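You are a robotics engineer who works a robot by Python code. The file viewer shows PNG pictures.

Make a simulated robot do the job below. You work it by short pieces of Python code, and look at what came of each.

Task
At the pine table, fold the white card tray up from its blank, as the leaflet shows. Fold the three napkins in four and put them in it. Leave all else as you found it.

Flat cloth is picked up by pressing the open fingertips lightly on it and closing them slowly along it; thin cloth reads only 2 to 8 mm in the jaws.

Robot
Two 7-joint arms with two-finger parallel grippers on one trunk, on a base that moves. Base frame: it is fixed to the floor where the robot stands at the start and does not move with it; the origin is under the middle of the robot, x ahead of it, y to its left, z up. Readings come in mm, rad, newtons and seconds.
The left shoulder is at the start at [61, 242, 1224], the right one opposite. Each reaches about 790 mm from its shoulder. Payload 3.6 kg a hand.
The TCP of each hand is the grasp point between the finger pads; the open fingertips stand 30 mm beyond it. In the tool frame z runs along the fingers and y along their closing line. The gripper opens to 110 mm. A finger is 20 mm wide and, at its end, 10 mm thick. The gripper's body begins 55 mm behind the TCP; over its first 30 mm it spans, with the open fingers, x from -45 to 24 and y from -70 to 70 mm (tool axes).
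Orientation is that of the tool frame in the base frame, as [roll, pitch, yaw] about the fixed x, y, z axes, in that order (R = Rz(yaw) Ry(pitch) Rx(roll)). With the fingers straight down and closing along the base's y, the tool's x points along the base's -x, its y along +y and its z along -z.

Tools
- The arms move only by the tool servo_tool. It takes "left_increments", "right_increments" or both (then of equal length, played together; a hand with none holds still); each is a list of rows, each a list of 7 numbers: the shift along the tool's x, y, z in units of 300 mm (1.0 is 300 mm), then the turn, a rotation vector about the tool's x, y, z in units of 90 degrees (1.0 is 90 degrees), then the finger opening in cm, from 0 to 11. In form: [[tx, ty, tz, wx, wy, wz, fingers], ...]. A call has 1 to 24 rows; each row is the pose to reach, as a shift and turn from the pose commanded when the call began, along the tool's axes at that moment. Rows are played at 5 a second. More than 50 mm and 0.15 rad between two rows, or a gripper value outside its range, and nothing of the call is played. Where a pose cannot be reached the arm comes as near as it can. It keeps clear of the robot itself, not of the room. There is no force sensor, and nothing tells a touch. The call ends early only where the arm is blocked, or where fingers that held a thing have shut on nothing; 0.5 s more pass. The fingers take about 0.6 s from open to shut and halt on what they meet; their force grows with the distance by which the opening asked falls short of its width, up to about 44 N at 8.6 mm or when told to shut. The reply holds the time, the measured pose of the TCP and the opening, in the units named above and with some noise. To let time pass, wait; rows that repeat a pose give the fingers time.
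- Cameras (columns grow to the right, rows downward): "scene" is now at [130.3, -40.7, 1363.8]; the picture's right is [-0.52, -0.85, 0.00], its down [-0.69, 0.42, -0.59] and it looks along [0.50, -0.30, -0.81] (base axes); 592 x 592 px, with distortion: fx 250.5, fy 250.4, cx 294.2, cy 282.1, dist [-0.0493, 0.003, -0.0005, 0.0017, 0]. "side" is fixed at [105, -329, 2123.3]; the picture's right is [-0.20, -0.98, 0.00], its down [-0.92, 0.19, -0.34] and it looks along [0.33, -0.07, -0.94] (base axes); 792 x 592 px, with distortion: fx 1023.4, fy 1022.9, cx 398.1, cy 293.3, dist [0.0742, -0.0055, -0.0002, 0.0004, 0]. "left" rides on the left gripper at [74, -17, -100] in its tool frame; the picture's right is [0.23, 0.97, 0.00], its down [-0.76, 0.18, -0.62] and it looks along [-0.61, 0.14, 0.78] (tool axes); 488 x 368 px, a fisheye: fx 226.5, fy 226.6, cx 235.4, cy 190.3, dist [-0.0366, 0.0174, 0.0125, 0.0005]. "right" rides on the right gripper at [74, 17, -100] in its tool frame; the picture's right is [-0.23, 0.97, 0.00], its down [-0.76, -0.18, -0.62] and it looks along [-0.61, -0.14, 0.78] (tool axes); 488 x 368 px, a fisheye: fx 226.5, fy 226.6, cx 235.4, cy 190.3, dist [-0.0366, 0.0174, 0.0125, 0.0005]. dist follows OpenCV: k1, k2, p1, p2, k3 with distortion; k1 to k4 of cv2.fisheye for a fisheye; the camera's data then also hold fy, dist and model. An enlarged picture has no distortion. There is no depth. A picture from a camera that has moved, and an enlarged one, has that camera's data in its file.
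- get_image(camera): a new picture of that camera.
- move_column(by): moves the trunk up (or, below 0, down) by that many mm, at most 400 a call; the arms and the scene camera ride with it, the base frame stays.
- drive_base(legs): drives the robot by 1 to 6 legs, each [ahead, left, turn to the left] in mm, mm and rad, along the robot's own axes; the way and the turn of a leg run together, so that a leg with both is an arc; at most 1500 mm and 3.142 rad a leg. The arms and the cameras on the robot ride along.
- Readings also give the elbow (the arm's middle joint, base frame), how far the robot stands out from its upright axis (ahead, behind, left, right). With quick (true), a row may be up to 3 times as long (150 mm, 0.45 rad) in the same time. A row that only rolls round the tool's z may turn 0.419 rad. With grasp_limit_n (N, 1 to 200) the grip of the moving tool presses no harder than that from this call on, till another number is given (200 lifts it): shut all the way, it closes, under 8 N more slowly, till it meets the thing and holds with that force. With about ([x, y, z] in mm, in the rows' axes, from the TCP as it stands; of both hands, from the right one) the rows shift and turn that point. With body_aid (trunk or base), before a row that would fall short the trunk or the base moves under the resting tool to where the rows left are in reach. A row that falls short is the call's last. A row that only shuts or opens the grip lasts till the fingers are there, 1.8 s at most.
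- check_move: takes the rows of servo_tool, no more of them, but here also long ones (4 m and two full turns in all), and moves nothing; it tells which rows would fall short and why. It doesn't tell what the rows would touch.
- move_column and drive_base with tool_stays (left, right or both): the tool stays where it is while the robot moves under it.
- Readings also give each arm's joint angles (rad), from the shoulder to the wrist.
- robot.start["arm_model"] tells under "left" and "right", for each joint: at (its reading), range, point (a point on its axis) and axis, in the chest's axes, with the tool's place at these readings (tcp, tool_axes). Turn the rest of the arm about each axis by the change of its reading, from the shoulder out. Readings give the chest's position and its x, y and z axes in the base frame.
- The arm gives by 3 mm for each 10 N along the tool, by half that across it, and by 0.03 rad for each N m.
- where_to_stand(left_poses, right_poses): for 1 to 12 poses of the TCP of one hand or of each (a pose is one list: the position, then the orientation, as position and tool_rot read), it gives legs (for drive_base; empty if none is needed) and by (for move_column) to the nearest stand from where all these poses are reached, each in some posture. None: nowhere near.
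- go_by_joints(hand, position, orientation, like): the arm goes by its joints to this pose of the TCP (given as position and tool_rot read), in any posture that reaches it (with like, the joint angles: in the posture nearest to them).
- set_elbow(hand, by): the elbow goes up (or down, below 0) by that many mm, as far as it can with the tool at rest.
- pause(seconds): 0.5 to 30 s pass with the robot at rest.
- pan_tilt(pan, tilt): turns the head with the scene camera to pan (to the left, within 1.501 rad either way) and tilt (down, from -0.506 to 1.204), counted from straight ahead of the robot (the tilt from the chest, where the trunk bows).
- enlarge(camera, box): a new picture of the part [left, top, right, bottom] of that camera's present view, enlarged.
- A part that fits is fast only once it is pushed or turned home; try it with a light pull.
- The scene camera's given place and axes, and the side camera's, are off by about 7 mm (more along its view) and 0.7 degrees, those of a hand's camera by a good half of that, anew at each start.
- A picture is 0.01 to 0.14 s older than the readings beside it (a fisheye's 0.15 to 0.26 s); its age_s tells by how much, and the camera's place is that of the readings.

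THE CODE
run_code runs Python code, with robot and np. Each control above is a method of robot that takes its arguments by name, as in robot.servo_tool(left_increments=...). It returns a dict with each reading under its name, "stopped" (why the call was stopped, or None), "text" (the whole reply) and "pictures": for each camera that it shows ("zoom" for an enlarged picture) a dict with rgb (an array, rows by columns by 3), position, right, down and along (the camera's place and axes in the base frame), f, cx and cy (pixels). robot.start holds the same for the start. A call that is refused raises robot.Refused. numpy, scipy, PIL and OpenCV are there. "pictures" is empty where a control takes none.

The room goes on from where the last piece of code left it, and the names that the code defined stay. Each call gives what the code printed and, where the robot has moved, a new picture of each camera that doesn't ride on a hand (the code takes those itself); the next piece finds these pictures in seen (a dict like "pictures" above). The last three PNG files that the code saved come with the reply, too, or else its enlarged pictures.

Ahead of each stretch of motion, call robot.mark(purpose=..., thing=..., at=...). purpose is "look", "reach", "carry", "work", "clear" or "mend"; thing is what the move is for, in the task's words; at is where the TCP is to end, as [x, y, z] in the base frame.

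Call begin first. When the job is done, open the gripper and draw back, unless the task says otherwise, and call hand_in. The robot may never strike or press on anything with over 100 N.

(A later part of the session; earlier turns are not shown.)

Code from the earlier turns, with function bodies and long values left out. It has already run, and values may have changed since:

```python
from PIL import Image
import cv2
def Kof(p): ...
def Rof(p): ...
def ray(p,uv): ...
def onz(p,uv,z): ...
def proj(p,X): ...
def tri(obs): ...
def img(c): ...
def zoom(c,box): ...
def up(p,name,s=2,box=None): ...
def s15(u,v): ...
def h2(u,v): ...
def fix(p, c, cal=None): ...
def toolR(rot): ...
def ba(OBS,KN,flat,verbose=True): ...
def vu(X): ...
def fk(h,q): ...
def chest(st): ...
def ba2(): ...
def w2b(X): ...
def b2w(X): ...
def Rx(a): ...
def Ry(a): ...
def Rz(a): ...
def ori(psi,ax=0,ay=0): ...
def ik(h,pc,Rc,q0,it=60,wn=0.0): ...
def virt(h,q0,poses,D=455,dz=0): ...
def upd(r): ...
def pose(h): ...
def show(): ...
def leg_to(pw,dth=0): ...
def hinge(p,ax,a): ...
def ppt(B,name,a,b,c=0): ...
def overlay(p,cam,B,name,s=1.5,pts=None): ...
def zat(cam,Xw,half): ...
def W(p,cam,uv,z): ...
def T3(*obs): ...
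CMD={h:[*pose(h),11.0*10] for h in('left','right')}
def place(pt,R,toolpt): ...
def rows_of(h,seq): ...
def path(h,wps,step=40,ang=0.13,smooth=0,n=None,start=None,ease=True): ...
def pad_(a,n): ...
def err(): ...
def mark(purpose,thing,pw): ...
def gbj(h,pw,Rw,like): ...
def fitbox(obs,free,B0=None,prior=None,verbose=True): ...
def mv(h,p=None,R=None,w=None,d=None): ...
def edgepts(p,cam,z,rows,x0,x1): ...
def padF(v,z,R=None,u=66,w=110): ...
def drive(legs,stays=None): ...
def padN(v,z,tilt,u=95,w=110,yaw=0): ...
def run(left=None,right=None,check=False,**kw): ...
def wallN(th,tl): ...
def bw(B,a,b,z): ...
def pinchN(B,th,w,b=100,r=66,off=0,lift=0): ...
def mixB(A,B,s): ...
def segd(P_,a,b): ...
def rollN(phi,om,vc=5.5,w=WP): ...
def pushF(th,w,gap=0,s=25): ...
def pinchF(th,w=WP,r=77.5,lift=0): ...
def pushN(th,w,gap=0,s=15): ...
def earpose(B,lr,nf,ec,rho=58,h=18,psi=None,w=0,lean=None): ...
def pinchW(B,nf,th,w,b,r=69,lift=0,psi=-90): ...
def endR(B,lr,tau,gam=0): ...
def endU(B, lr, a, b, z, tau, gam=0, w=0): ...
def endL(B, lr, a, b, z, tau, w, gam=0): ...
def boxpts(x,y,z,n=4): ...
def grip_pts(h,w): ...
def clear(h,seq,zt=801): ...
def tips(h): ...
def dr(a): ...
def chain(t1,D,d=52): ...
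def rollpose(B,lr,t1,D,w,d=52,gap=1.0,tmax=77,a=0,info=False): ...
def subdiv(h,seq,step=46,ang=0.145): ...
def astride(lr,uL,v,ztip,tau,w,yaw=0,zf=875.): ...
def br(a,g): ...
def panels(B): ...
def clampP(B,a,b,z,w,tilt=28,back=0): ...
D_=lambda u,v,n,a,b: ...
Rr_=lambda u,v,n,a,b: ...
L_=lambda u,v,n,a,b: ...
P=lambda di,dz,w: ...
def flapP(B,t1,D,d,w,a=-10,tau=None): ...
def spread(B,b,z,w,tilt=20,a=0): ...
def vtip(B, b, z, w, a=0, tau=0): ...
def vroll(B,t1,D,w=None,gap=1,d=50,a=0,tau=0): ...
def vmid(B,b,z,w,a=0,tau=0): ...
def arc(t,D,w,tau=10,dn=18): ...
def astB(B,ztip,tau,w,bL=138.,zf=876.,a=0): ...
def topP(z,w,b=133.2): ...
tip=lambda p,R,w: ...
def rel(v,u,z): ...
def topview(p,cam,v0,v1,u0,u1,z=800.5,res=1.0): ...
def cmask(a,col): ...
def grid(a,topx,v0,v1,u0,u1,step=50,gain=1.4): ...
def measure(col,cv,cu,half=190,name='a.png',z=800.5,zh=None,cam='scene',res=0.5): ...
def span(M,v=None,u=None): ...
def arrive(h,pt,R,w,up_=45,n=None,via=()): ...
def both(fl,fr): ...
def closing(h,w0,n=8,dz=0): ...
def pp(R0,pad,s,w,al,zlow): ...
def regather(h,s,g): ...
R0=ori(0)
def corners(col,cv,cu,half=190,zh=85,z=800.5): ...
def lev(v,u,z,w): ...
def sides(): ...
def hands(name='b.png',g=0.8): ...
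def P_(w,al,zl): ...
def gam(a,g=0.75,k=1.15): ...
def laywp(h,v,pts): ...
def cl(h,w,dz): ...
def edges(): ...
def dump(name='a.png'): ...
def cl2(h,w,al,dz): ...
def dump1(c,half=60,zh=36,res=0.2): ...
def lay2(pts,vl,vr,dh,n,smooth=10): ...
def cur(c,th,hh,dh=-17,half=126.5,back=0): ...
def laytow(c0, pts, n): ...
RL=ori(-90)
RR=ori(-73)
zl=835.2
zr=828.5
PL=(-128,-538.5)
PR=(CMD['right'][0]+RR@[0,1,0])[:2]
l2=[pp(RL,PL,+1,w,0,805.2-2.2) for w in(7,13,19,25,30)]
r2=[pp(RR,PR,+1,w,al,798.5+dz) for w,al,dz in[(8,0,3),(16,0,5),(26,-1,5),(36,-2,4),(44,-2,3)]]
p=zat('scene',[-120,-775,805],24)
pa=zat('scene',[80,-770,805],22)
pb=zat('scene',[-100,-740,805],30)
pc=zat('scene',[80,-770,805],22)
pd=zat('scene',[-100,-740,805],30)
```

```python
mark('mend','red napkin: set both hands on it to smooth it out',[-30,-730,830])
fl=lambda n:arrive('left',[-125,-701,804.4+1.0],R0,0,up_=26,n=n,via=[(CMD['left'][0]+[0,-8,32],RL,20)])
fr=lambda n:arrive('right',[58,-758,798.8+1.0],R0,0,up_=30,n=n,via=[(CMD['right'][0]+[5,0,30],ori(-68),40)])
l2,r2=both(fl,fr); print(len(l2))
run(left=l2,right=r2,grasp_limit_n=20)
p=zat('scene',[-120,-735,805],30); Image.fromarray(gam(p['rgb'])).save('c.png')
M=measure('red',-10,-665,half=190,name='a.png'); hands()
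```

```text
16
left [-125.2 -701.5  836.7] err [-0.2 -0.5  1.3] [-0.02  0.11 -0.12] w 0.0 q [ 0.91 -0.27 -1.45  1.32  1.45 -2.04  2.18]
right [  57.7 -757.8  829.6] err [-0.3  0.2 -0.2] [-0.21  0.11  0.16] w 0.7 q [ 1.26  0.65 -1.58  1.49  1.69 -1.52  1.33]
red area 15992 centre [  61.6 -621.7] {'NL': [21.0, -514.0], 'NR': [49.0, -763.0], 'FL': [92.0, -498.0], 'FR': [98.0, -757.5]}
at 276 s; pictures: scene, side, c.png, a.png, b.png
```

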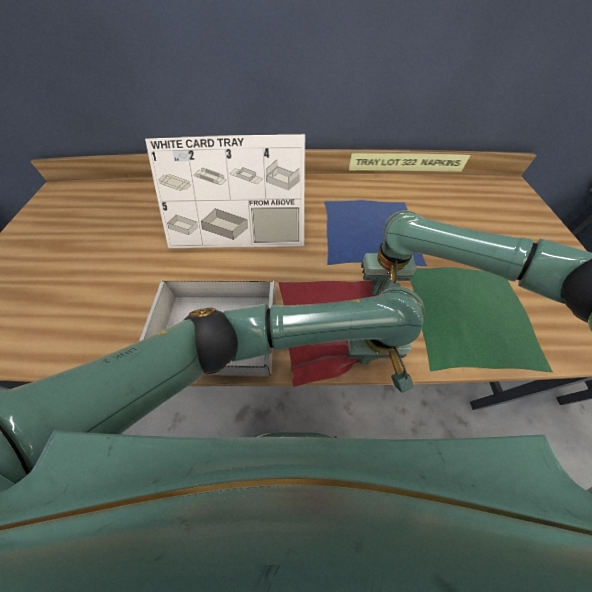

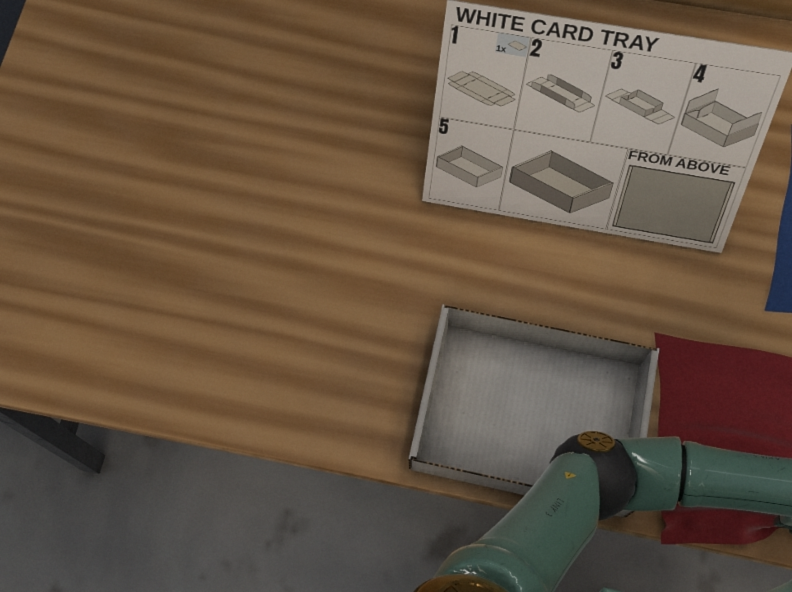

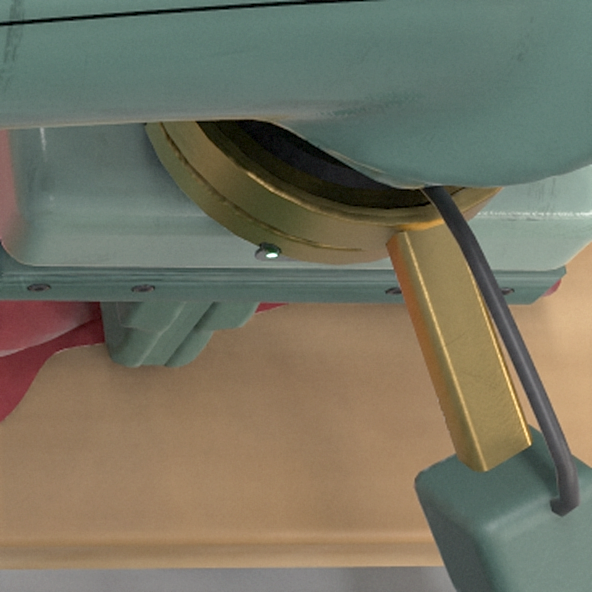

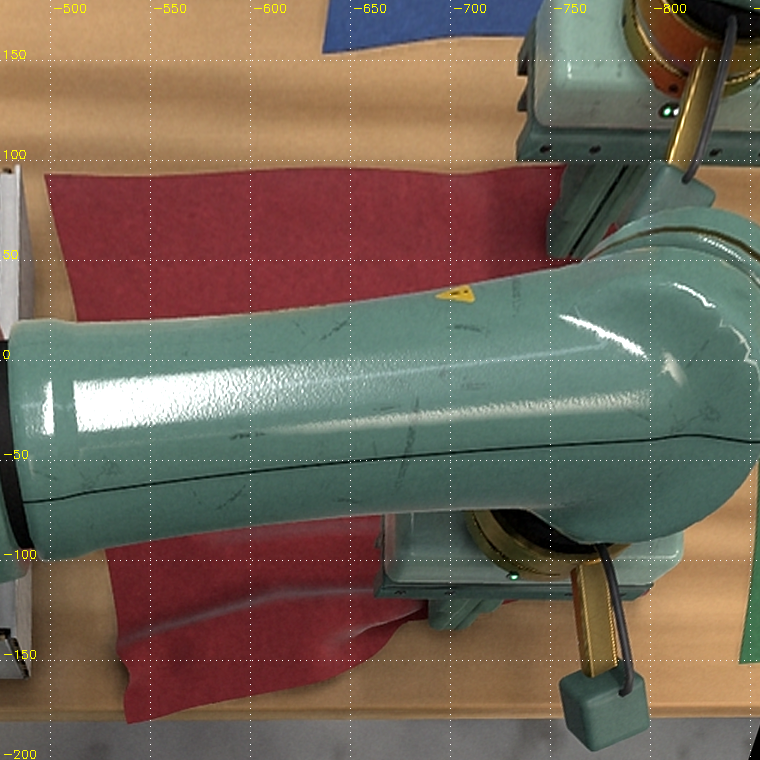

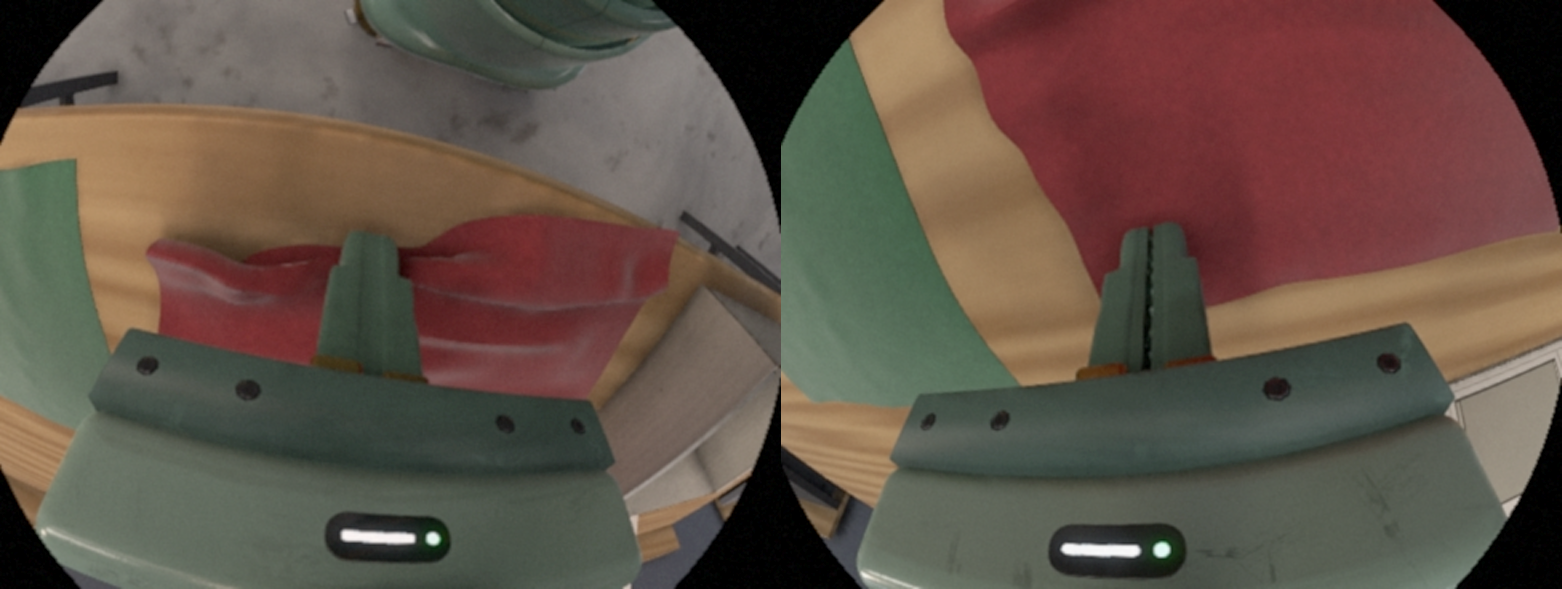

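```python
pz=zoom('left',[80,60,400,260]); a,toW,topx=topview(pz,'left',-200,-60,-830,-560,801,0.25)
Image.fromarray(grid(gam(a,0.65),topx,-200,-60,-830,-560)).save('a.png')
Image.fromarray(cv2.resize(gam(pz['rgb'],0.65),None,fx=2,fy=2)).save('b.png')
```

```text
at 276 s; pictures: a.png, b.png
```

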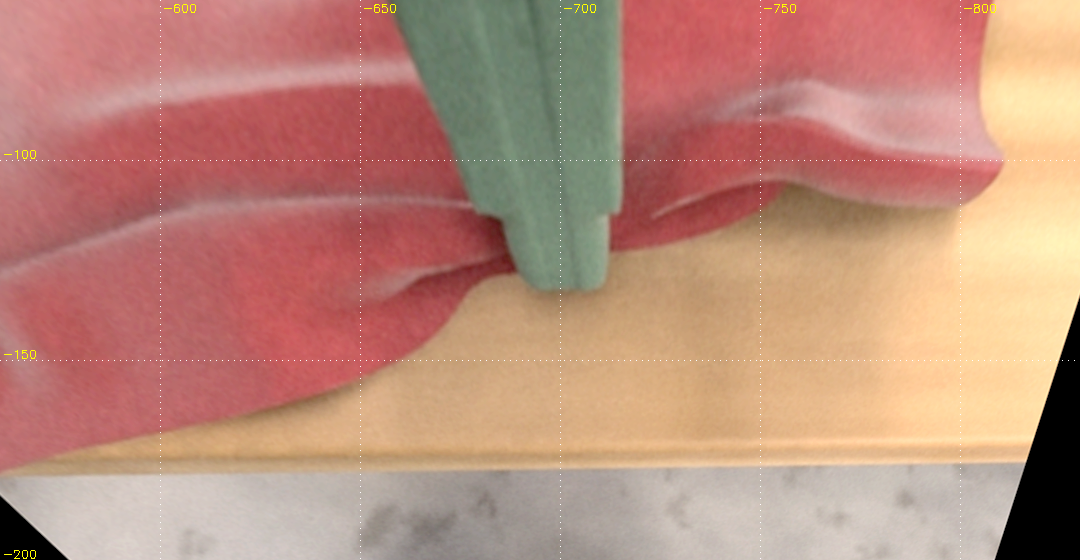

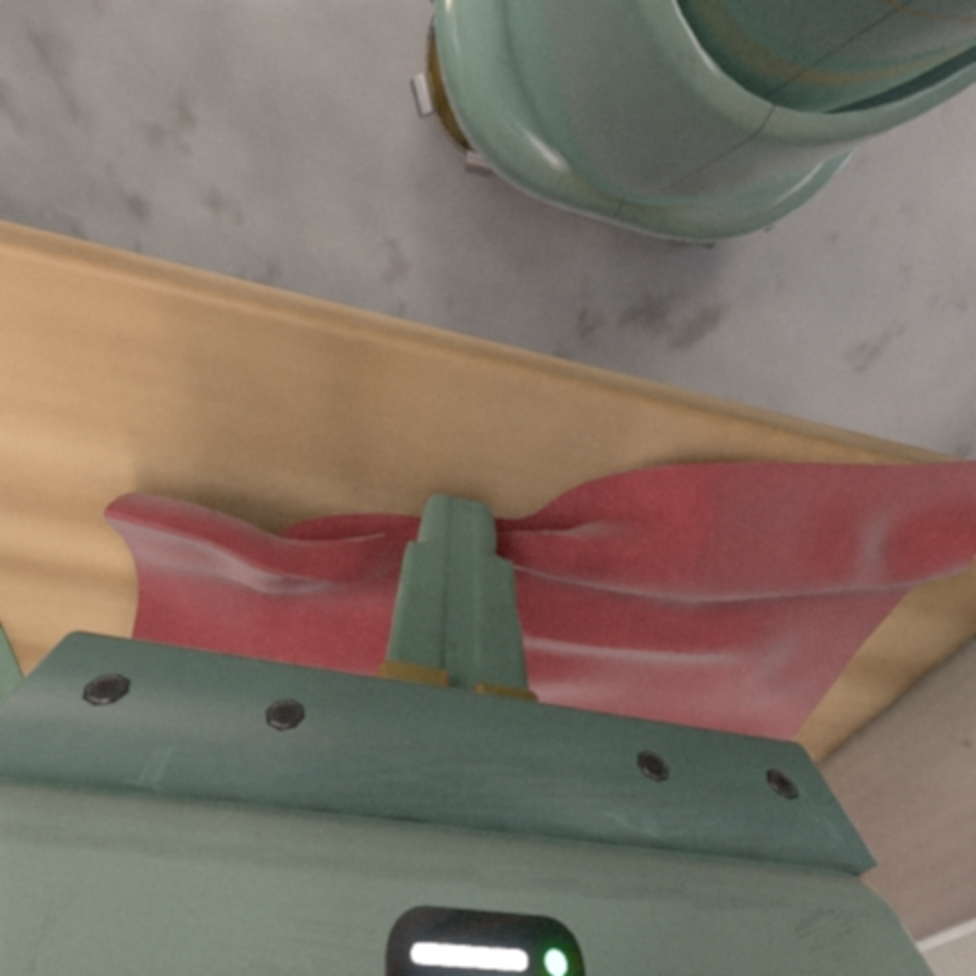

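```python
mark('mend','red napkin: stretch out the rucks and smooth the far corner',[128,-795,829])
zr=828.9
l2=[mv('left',p=[-125,-701,834.6])]
r2=[(np.array([v,u,zr+h]),R0,0) for v,u,h in[(58,-758,-1.3),(67,-759,-1.3),(77,-760,-1.3),(87,-761,-1.3),(90,-763,2.2)]]
run(left=l2,right=r2)
p=zat('scene',[100,-770,805],30); Image.fromarray(gam(p['rgb'])).save('c.png')
M=measure('red',-10,-665,half=190,name='a.png'); hands()
```

```text
left [-125.1 -701.4  836.6] err [-0.1 -0.4  2. ] [-0.09  0.11 -0.24] w 0.0 q [ 0.91 -0.27 -1.45  1.32  1.45 -2.04  2.18]
right [  90.3 -762.6  831. ] err [ 0.3  0.4 -0.1] [-0.21  0.11  0.05] w 0.7 q [ 1.27  0.58 -1.56  1.32  1.72 -1.53  1.22]
red area 20048 centre [  68.7 -637.6] {'NL': [20.5, -519.0], 'NR': [70.5, -791.5], 'FL': [99.0, -500.0], 'FR': [103.5, -790.5]}
at 277 s; pictures: scene, side, c.png, a.png, b.png
```

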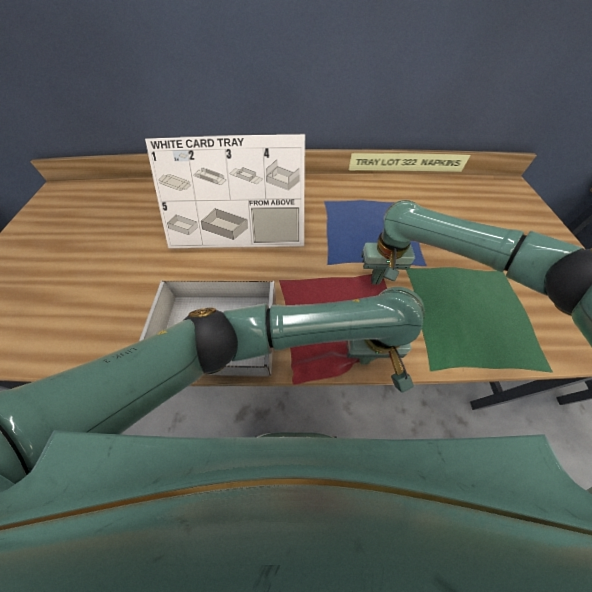

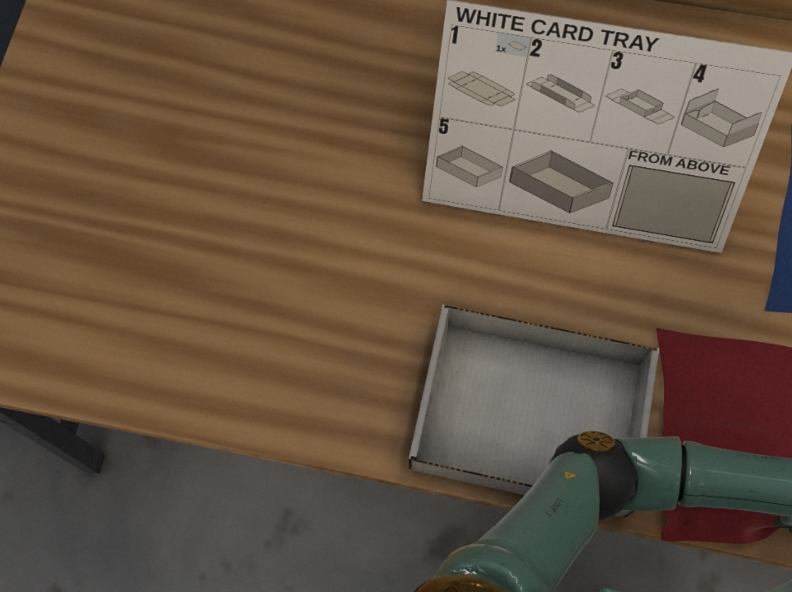

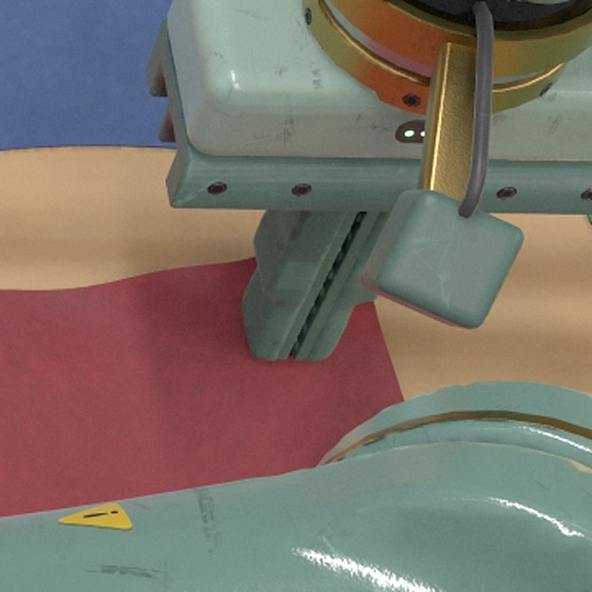

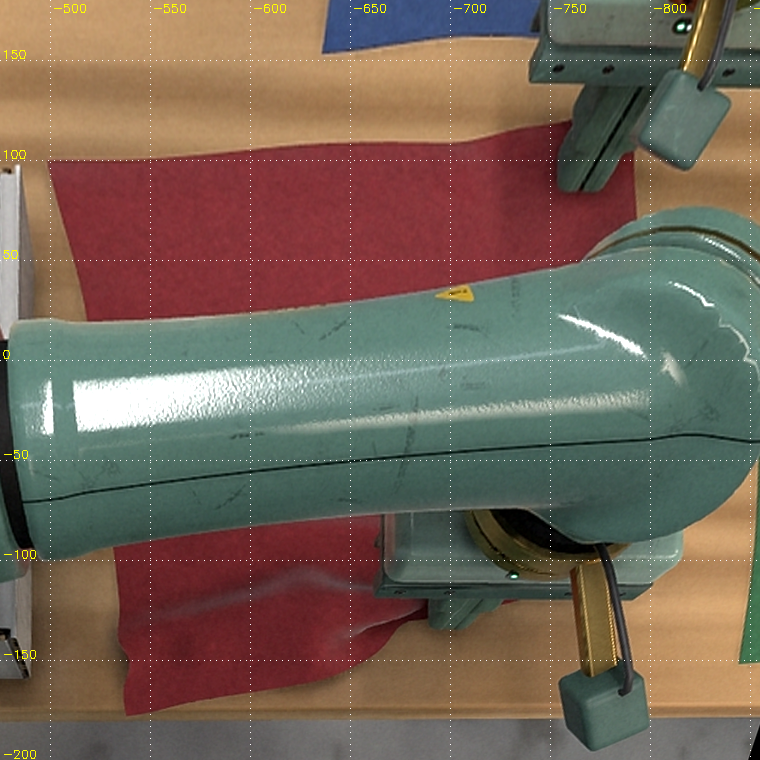

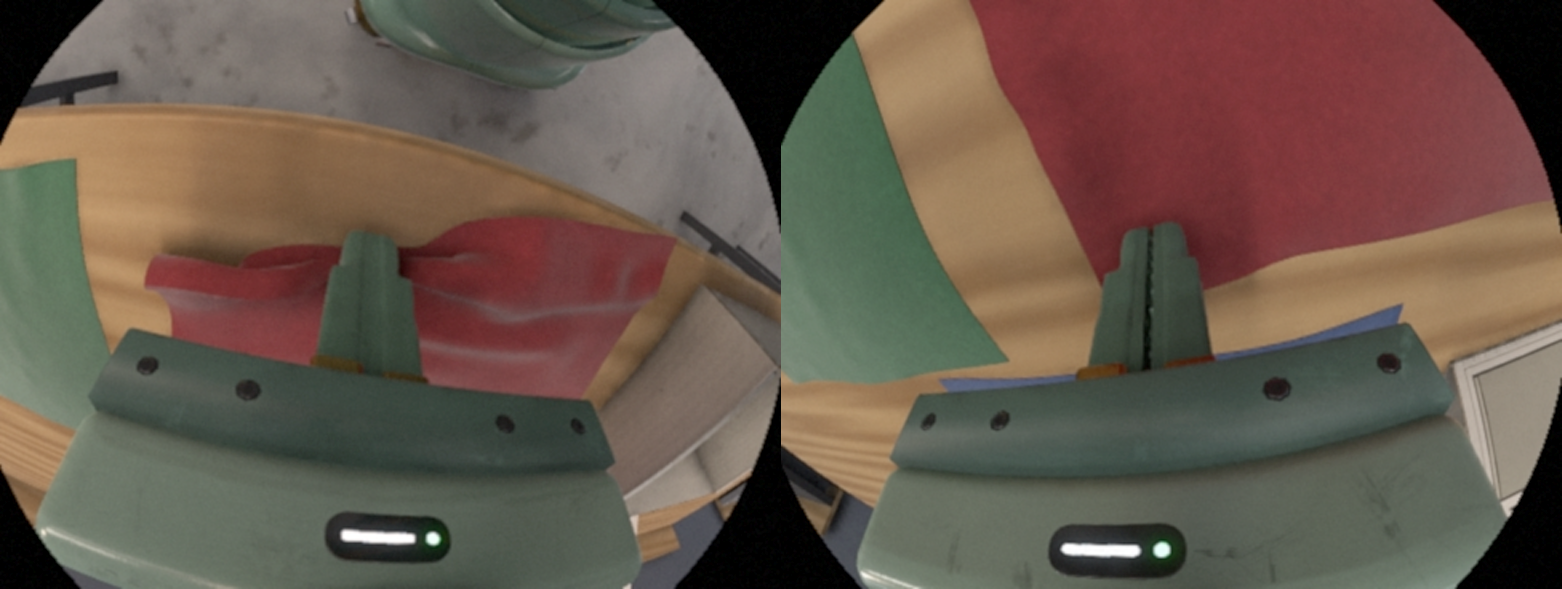

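```python
mark('mend','red napkin: draw the tucked near edge out',[-160,-703,833])
r2=[(np.array([90,-763,zr-2.5]),R0,0)]
l2=[(np.array([v,u,z_]),R0,0) for v,u,z_ in[(-125,-701,836.4),(-128.5,-701,836.0),(-131.5,-701,835.2),(-133,-701,833.2)]]
run(left=l2,right=r2)
pz=zoom('left',[80,60,400,260]); a,toW,topx=topview(pz,'left',-200,-60,-830,-560,801,0.25)
Image.fromarray(grid(gam(a,0.65),topx,-200,-60,-830,-560)).save('a.png')
```

```text
left [-132.4 -701.   836.4] err [0.6 0.  3.2] [ 0.02 -0.11 -0.18] w 0.0 q [ 0.91 -0.27 -1.47  1.34  1.45 -2.05  2.21]
right [  90.8 -762.3  828.3] err [0.8 0.7 1.9] [-0.26 -0.    0.16] w 0.7 q [ 1.26  0.58 -1.56  1.31  1.72 -1.52  1.22]
at 279 s; pictures: scene, side, a.png
```

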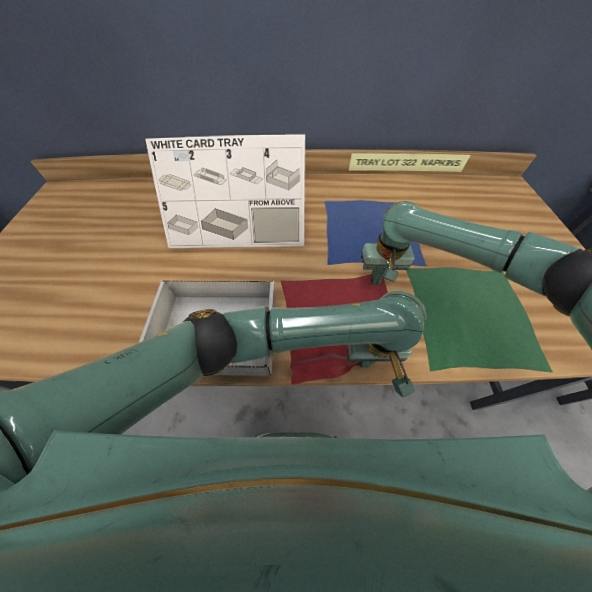

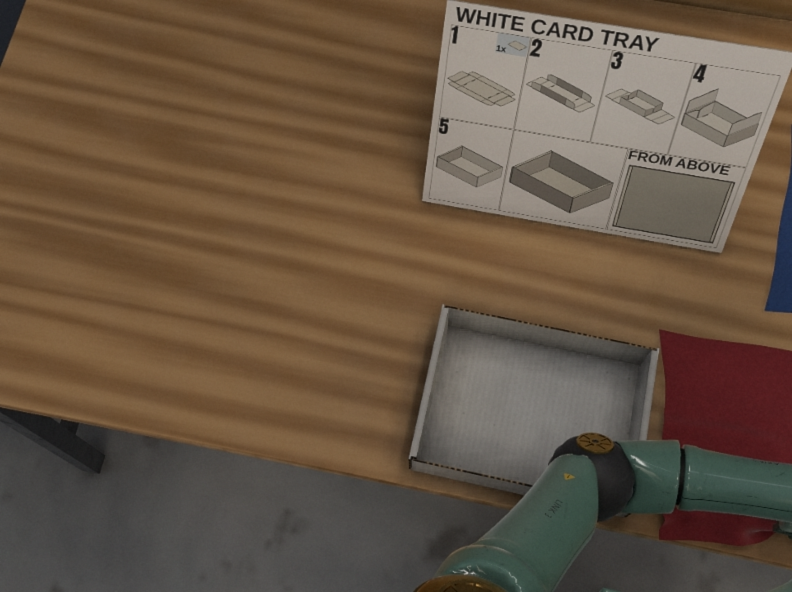

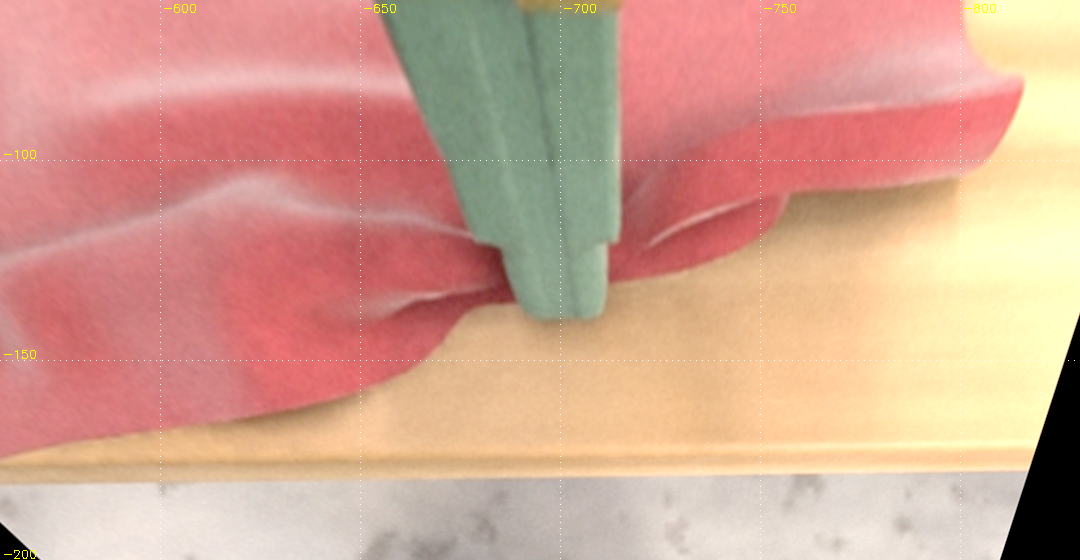

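```python
l2=[(np.array(p,float),R0,0) for p in[(-135,-702,846),(-143,-715,852),(-146,-728,846),(-146,-730,838)]]
run(left=l2)
pz=zoom('left',[80,60,400,260]); a,toW,topx=topview(pz,'left',-200,-60,-850,-580,801,0.25)
Image.fromarray(grid(gam(a,0.65),topx,-200,-60,-850,-580)).save('a.png')
Image.fromarray(cv2.resize(gam(pz['rgb'],0.65),None,fx=2,fy=2)).save('b.png')
```

```text
left [-146.  -729.3  838.6] err [-0.   0.7  0.6] [ 0.09  0.11 -0.24] w 0.0 q [ 0.92 -0.36 -1.5   1.24  1.45 -2.02  2.21]
right [  90.8 -762.2  828.3] err [0.8 0.8 1.9] [-0.26 -0.    0.16] w 0.7 q [ 1.26  0.58 -1.55  1.31  1.72 -1.52  1.22]
at 280 s; pictures: scene, side, a.png, b.png
```

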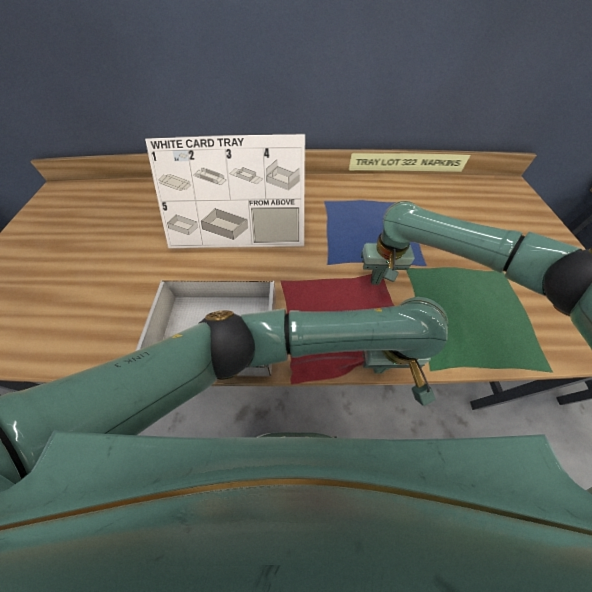

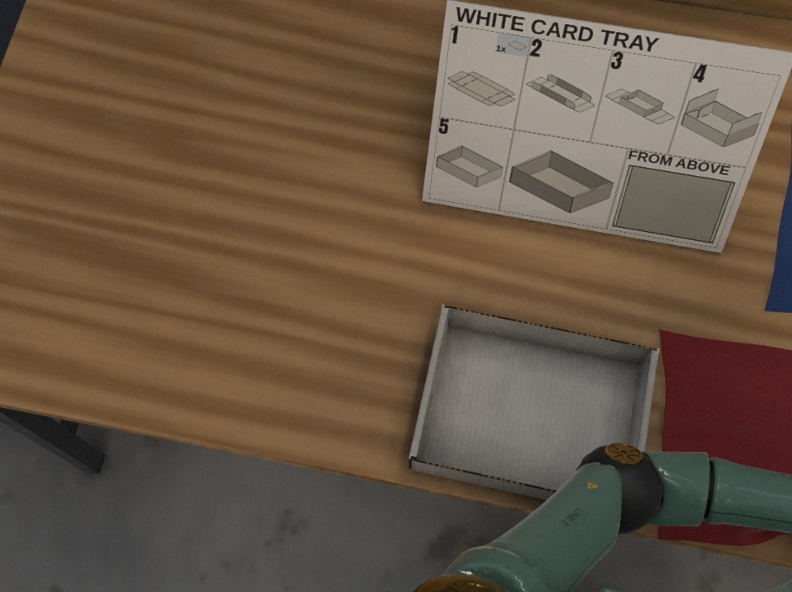

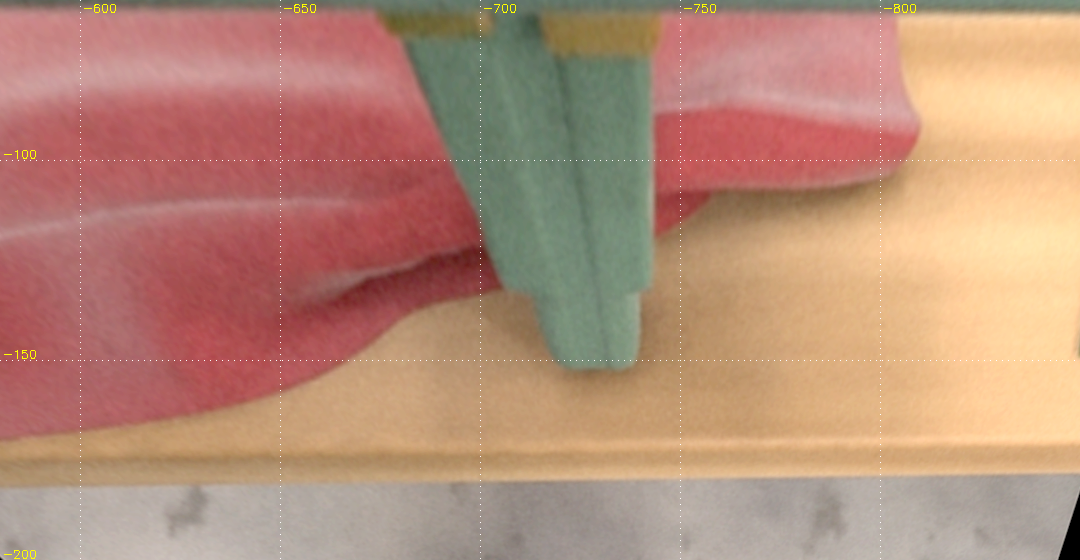

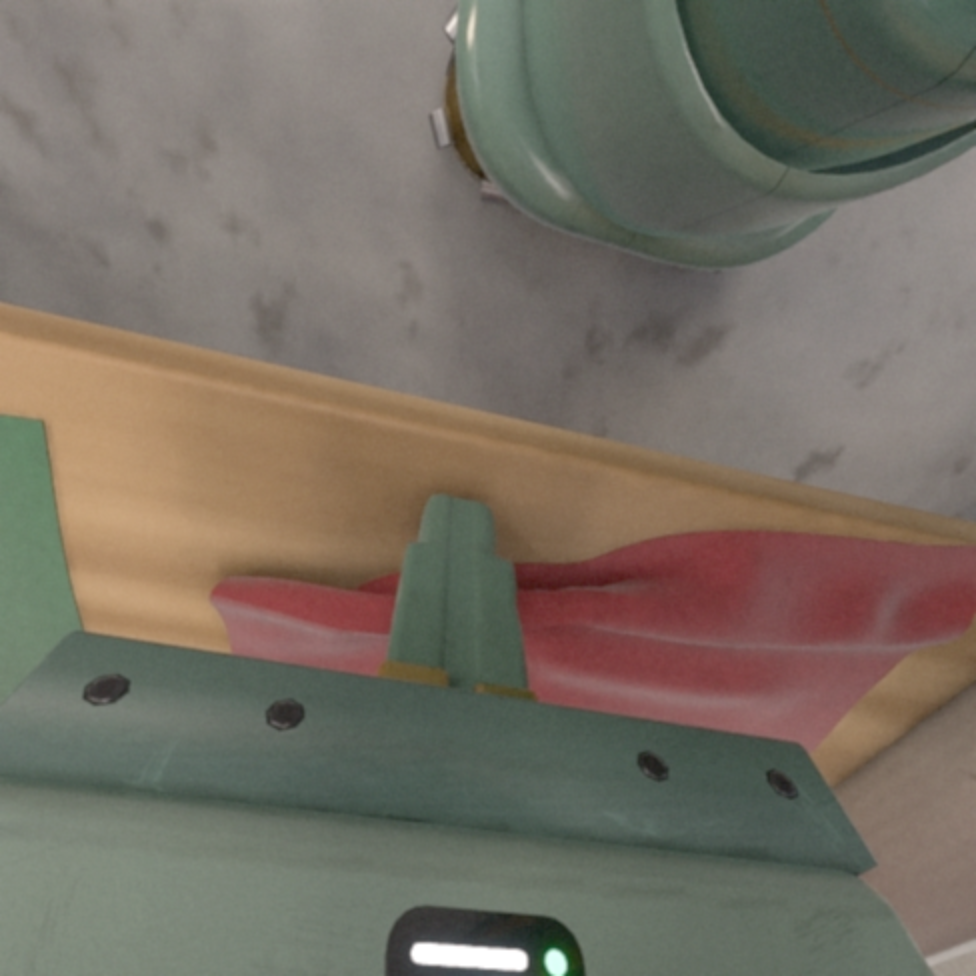

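```python
l2=[(np.array(p,float),R0,0) for p in[(-140,-729,836.2),(-132,-729,836.0),(-126,-729,836.0),(-126,-729,832.4)]]
run(left=l2)
pz=zoom('left',[80,60,400,260]); a,toW,topx=topview(pz,'left',-200,-60,-850,-580,801,0.25)
Image.fromarray(grid(gam(a,0.65),topx,-200,-60,-850,-580)).save('a.png')
```

```text
left [-125.5 -729.2  834.7] err [ 0.5 -0.2  2.3] [ 0.02  0.11 -0.24] w 0.0 q [ 0.93 -0.37 -1.47  1.17  1.42 -1.97  2.13]
right [  90.8 -762.3  828.3] err [0.8 0.7 1.9] [-0.32 -0.    0.05] w 0.7 q [ 1.26  0.58 -1.56  1.31  1.72 -1.52  1.22]
at 281 s; pictures: scene, side, a.png
```

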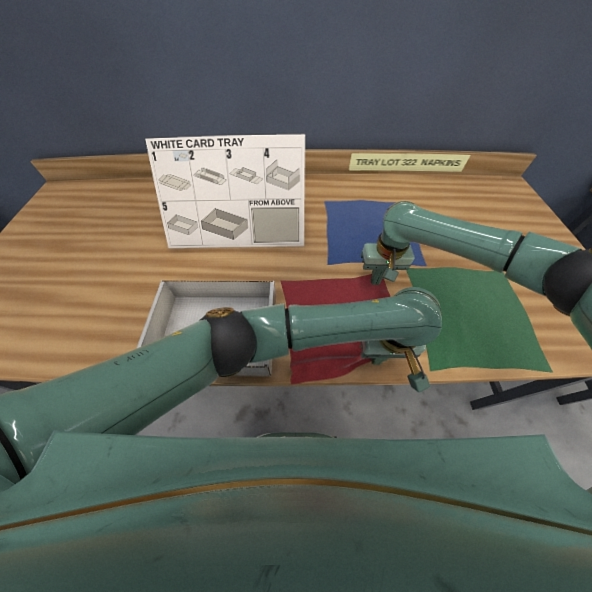

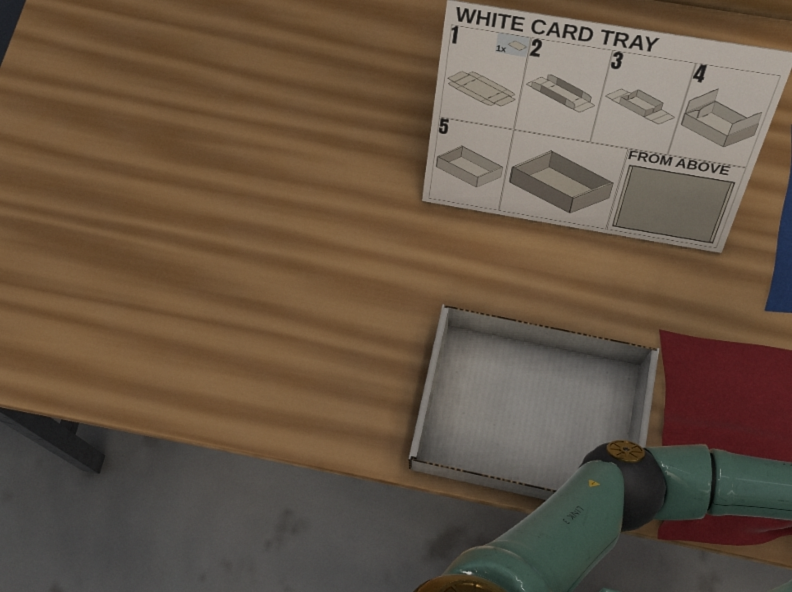

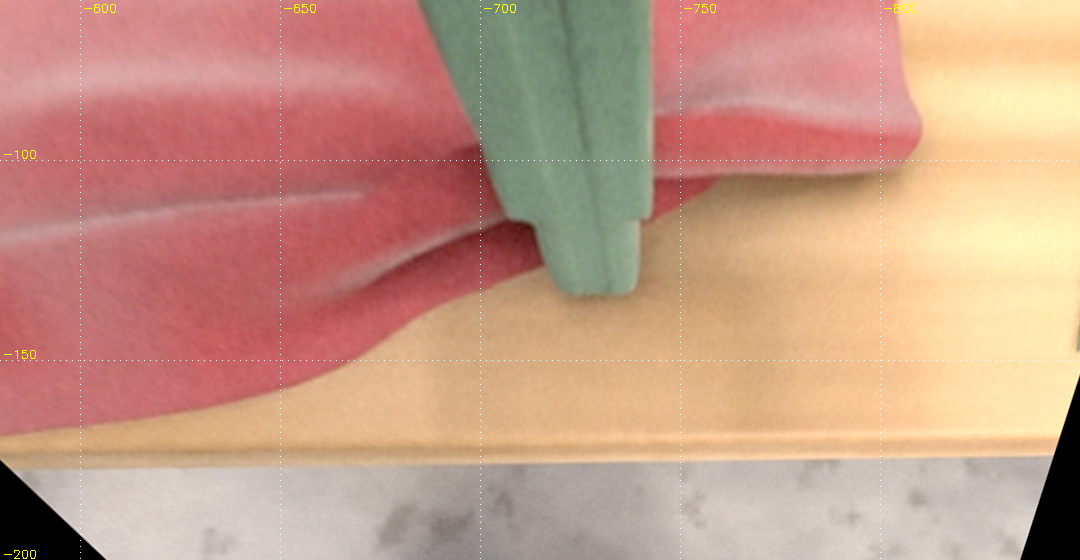

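```python
l2=[(np.array([v,-729,832.6]),R0,0) for v in(-133,-142,-151,-160,-167,-167)]
r2=[(np.array([v,-763,zr-1.6]),R0,0) for v in(90,90,92,95,98,101)]
run(left=l2,right=r2)
pz=zoom('left',[80,60,400,260]); a,toW,topx=topview(pz,'left',-200,-60,-850,-580,801,0.25)
Image.fromarray(grid(gam(a,0.65),topx,-200,-60,-850,-580)).save('c.png')
M=measure('red',-10,-665,half=190,name='a.png'); hands()
```

```text
left [-166.9 -729.4  834.5] err [ 0.1 -0.4  1.9] [-0.09  0.   -0.24] w 0.0 q [ 0.92 -0.36 -1.56  1.29  1.46 -2.    2.27]
right [ 101.1 -762.   828.3] err [0.1 1.  1. ] [-0.32  0.11  0.16] w 0.7 q [ 1.27  0.55 -1.54  1.25  1.73 -1.52  1.18]
red area 36067 centre [  46.2 -657.7] {'NL': [-16.5, -522.5], 'NR': [-18.5, -798.0], 'FL': [102.0, -501.0], 'FR': [112.0, -790.0]}
at 283 s; pictures: scene, side, c.png, a.png, b.png
```

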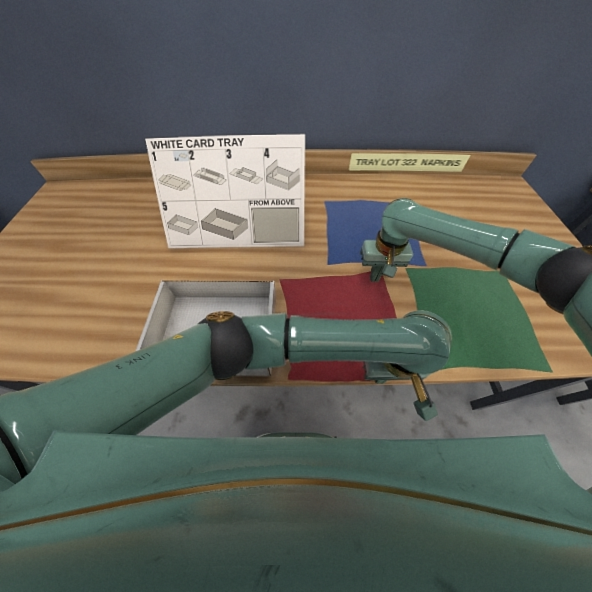

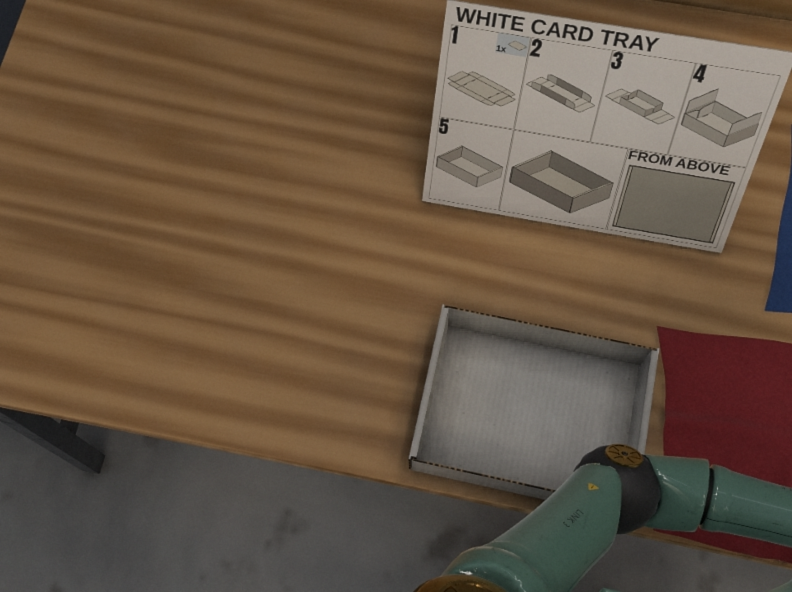

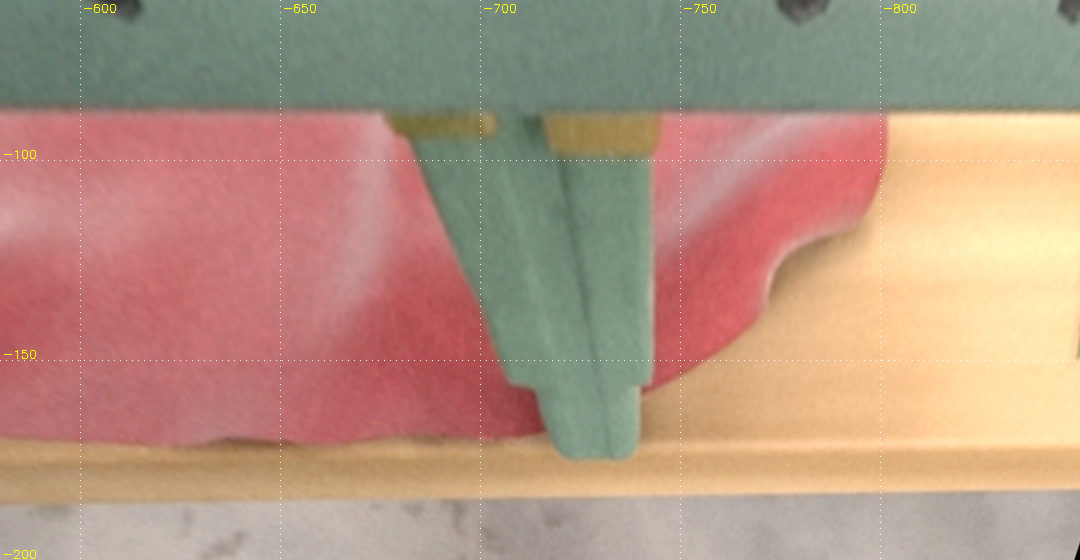

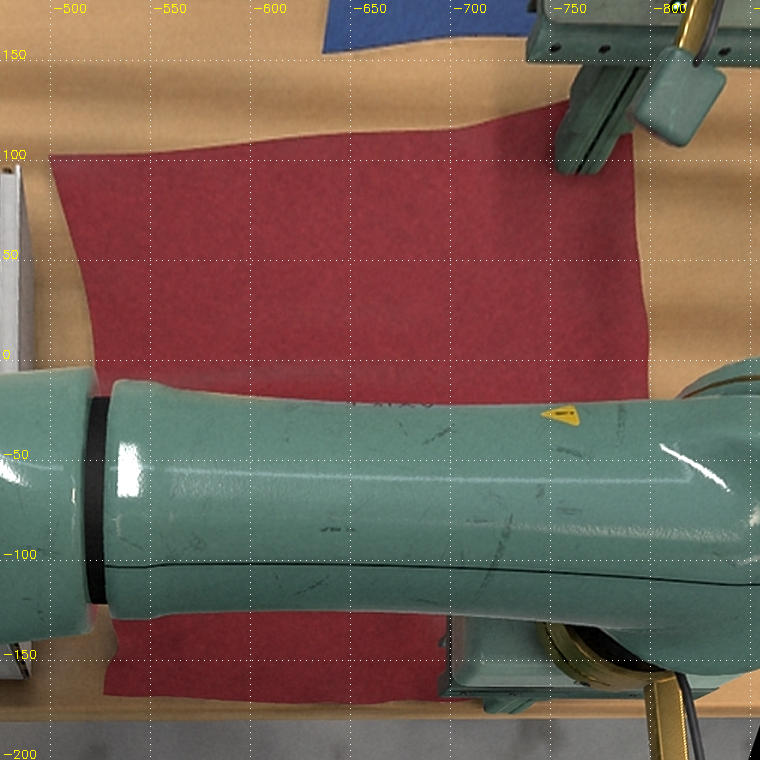

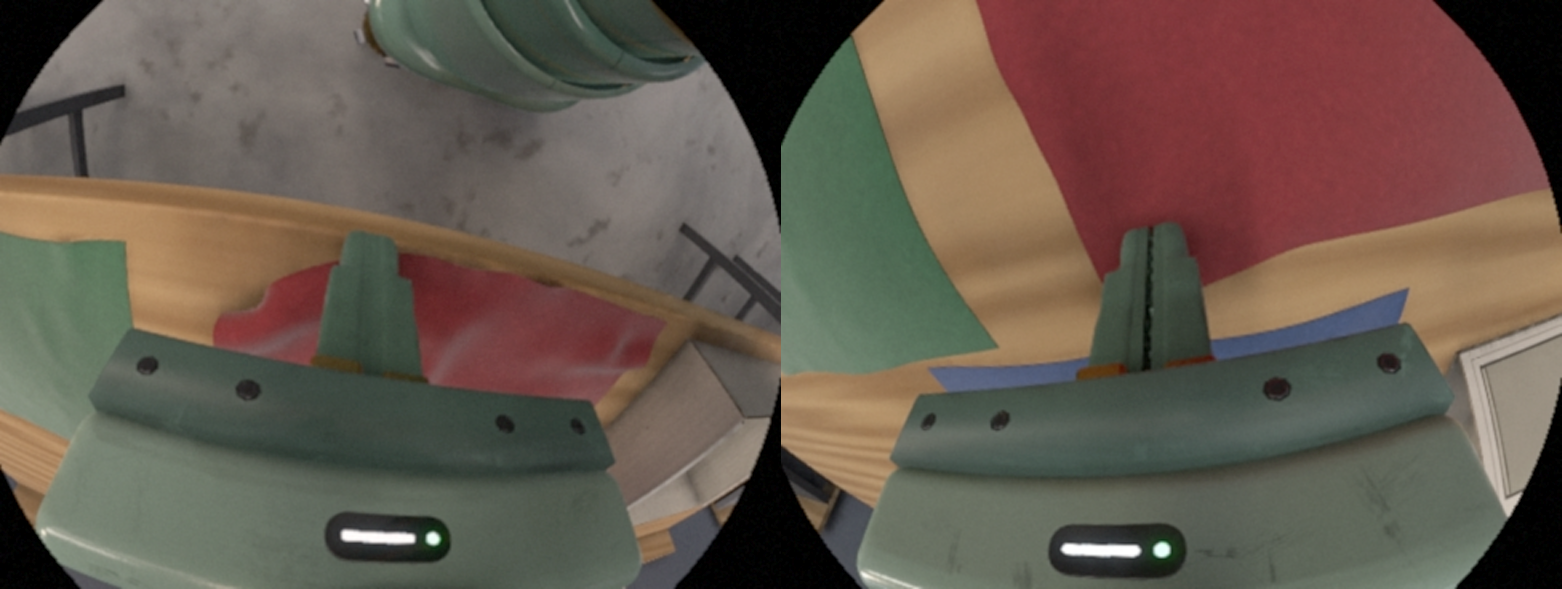

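```python
mark('mend','red napkin: smooth the far right corner flat',[131,-784,829])
r2=[(np.array([v,u,828.3+h]),R0,0) for v,u,h in[(102,-763,2.6),(112,-770,2.4),(122,-777,2.2),(129,-782,1.8),(130,-783,-1.2),(130,-783,-1.2),(124,-778,18),(105,-755,40)]]
run(right=r2)
p=zat('scene',[120,-780,805],24); Image.fromarray(gam(p['rgb'])).save('c.png')
M=measure('red',-10,-665,half=190,name='a.png'); hands()
```

```text
left [-166.9 -729.6  834.5] err [ 0.1 -0.6  1.9] [-0.09  0.11 -0.24] w 0.0 q [ 0.92 -0.36 -1.56  1.29  1.46 -2.    2.27]
right [ 104.8 -754.7  868.1] err [-0.2  0.3 -0.2] [-0.32 -0.11 -0.07] w 0.7 q [ 1.33  0.57 -1.53  1.32  1.79 -1.62  1.26]
red area 36873 centre [  47.7 -660.9] {'NL': [-18.5, -524.0], 'NR': [-18.5, -799.0], 'FL': [102.0, -500.5], 'FR': [133.5, -790.0]}
at 285 s; pictures: scene, side, c.png, a.png, b.png
```

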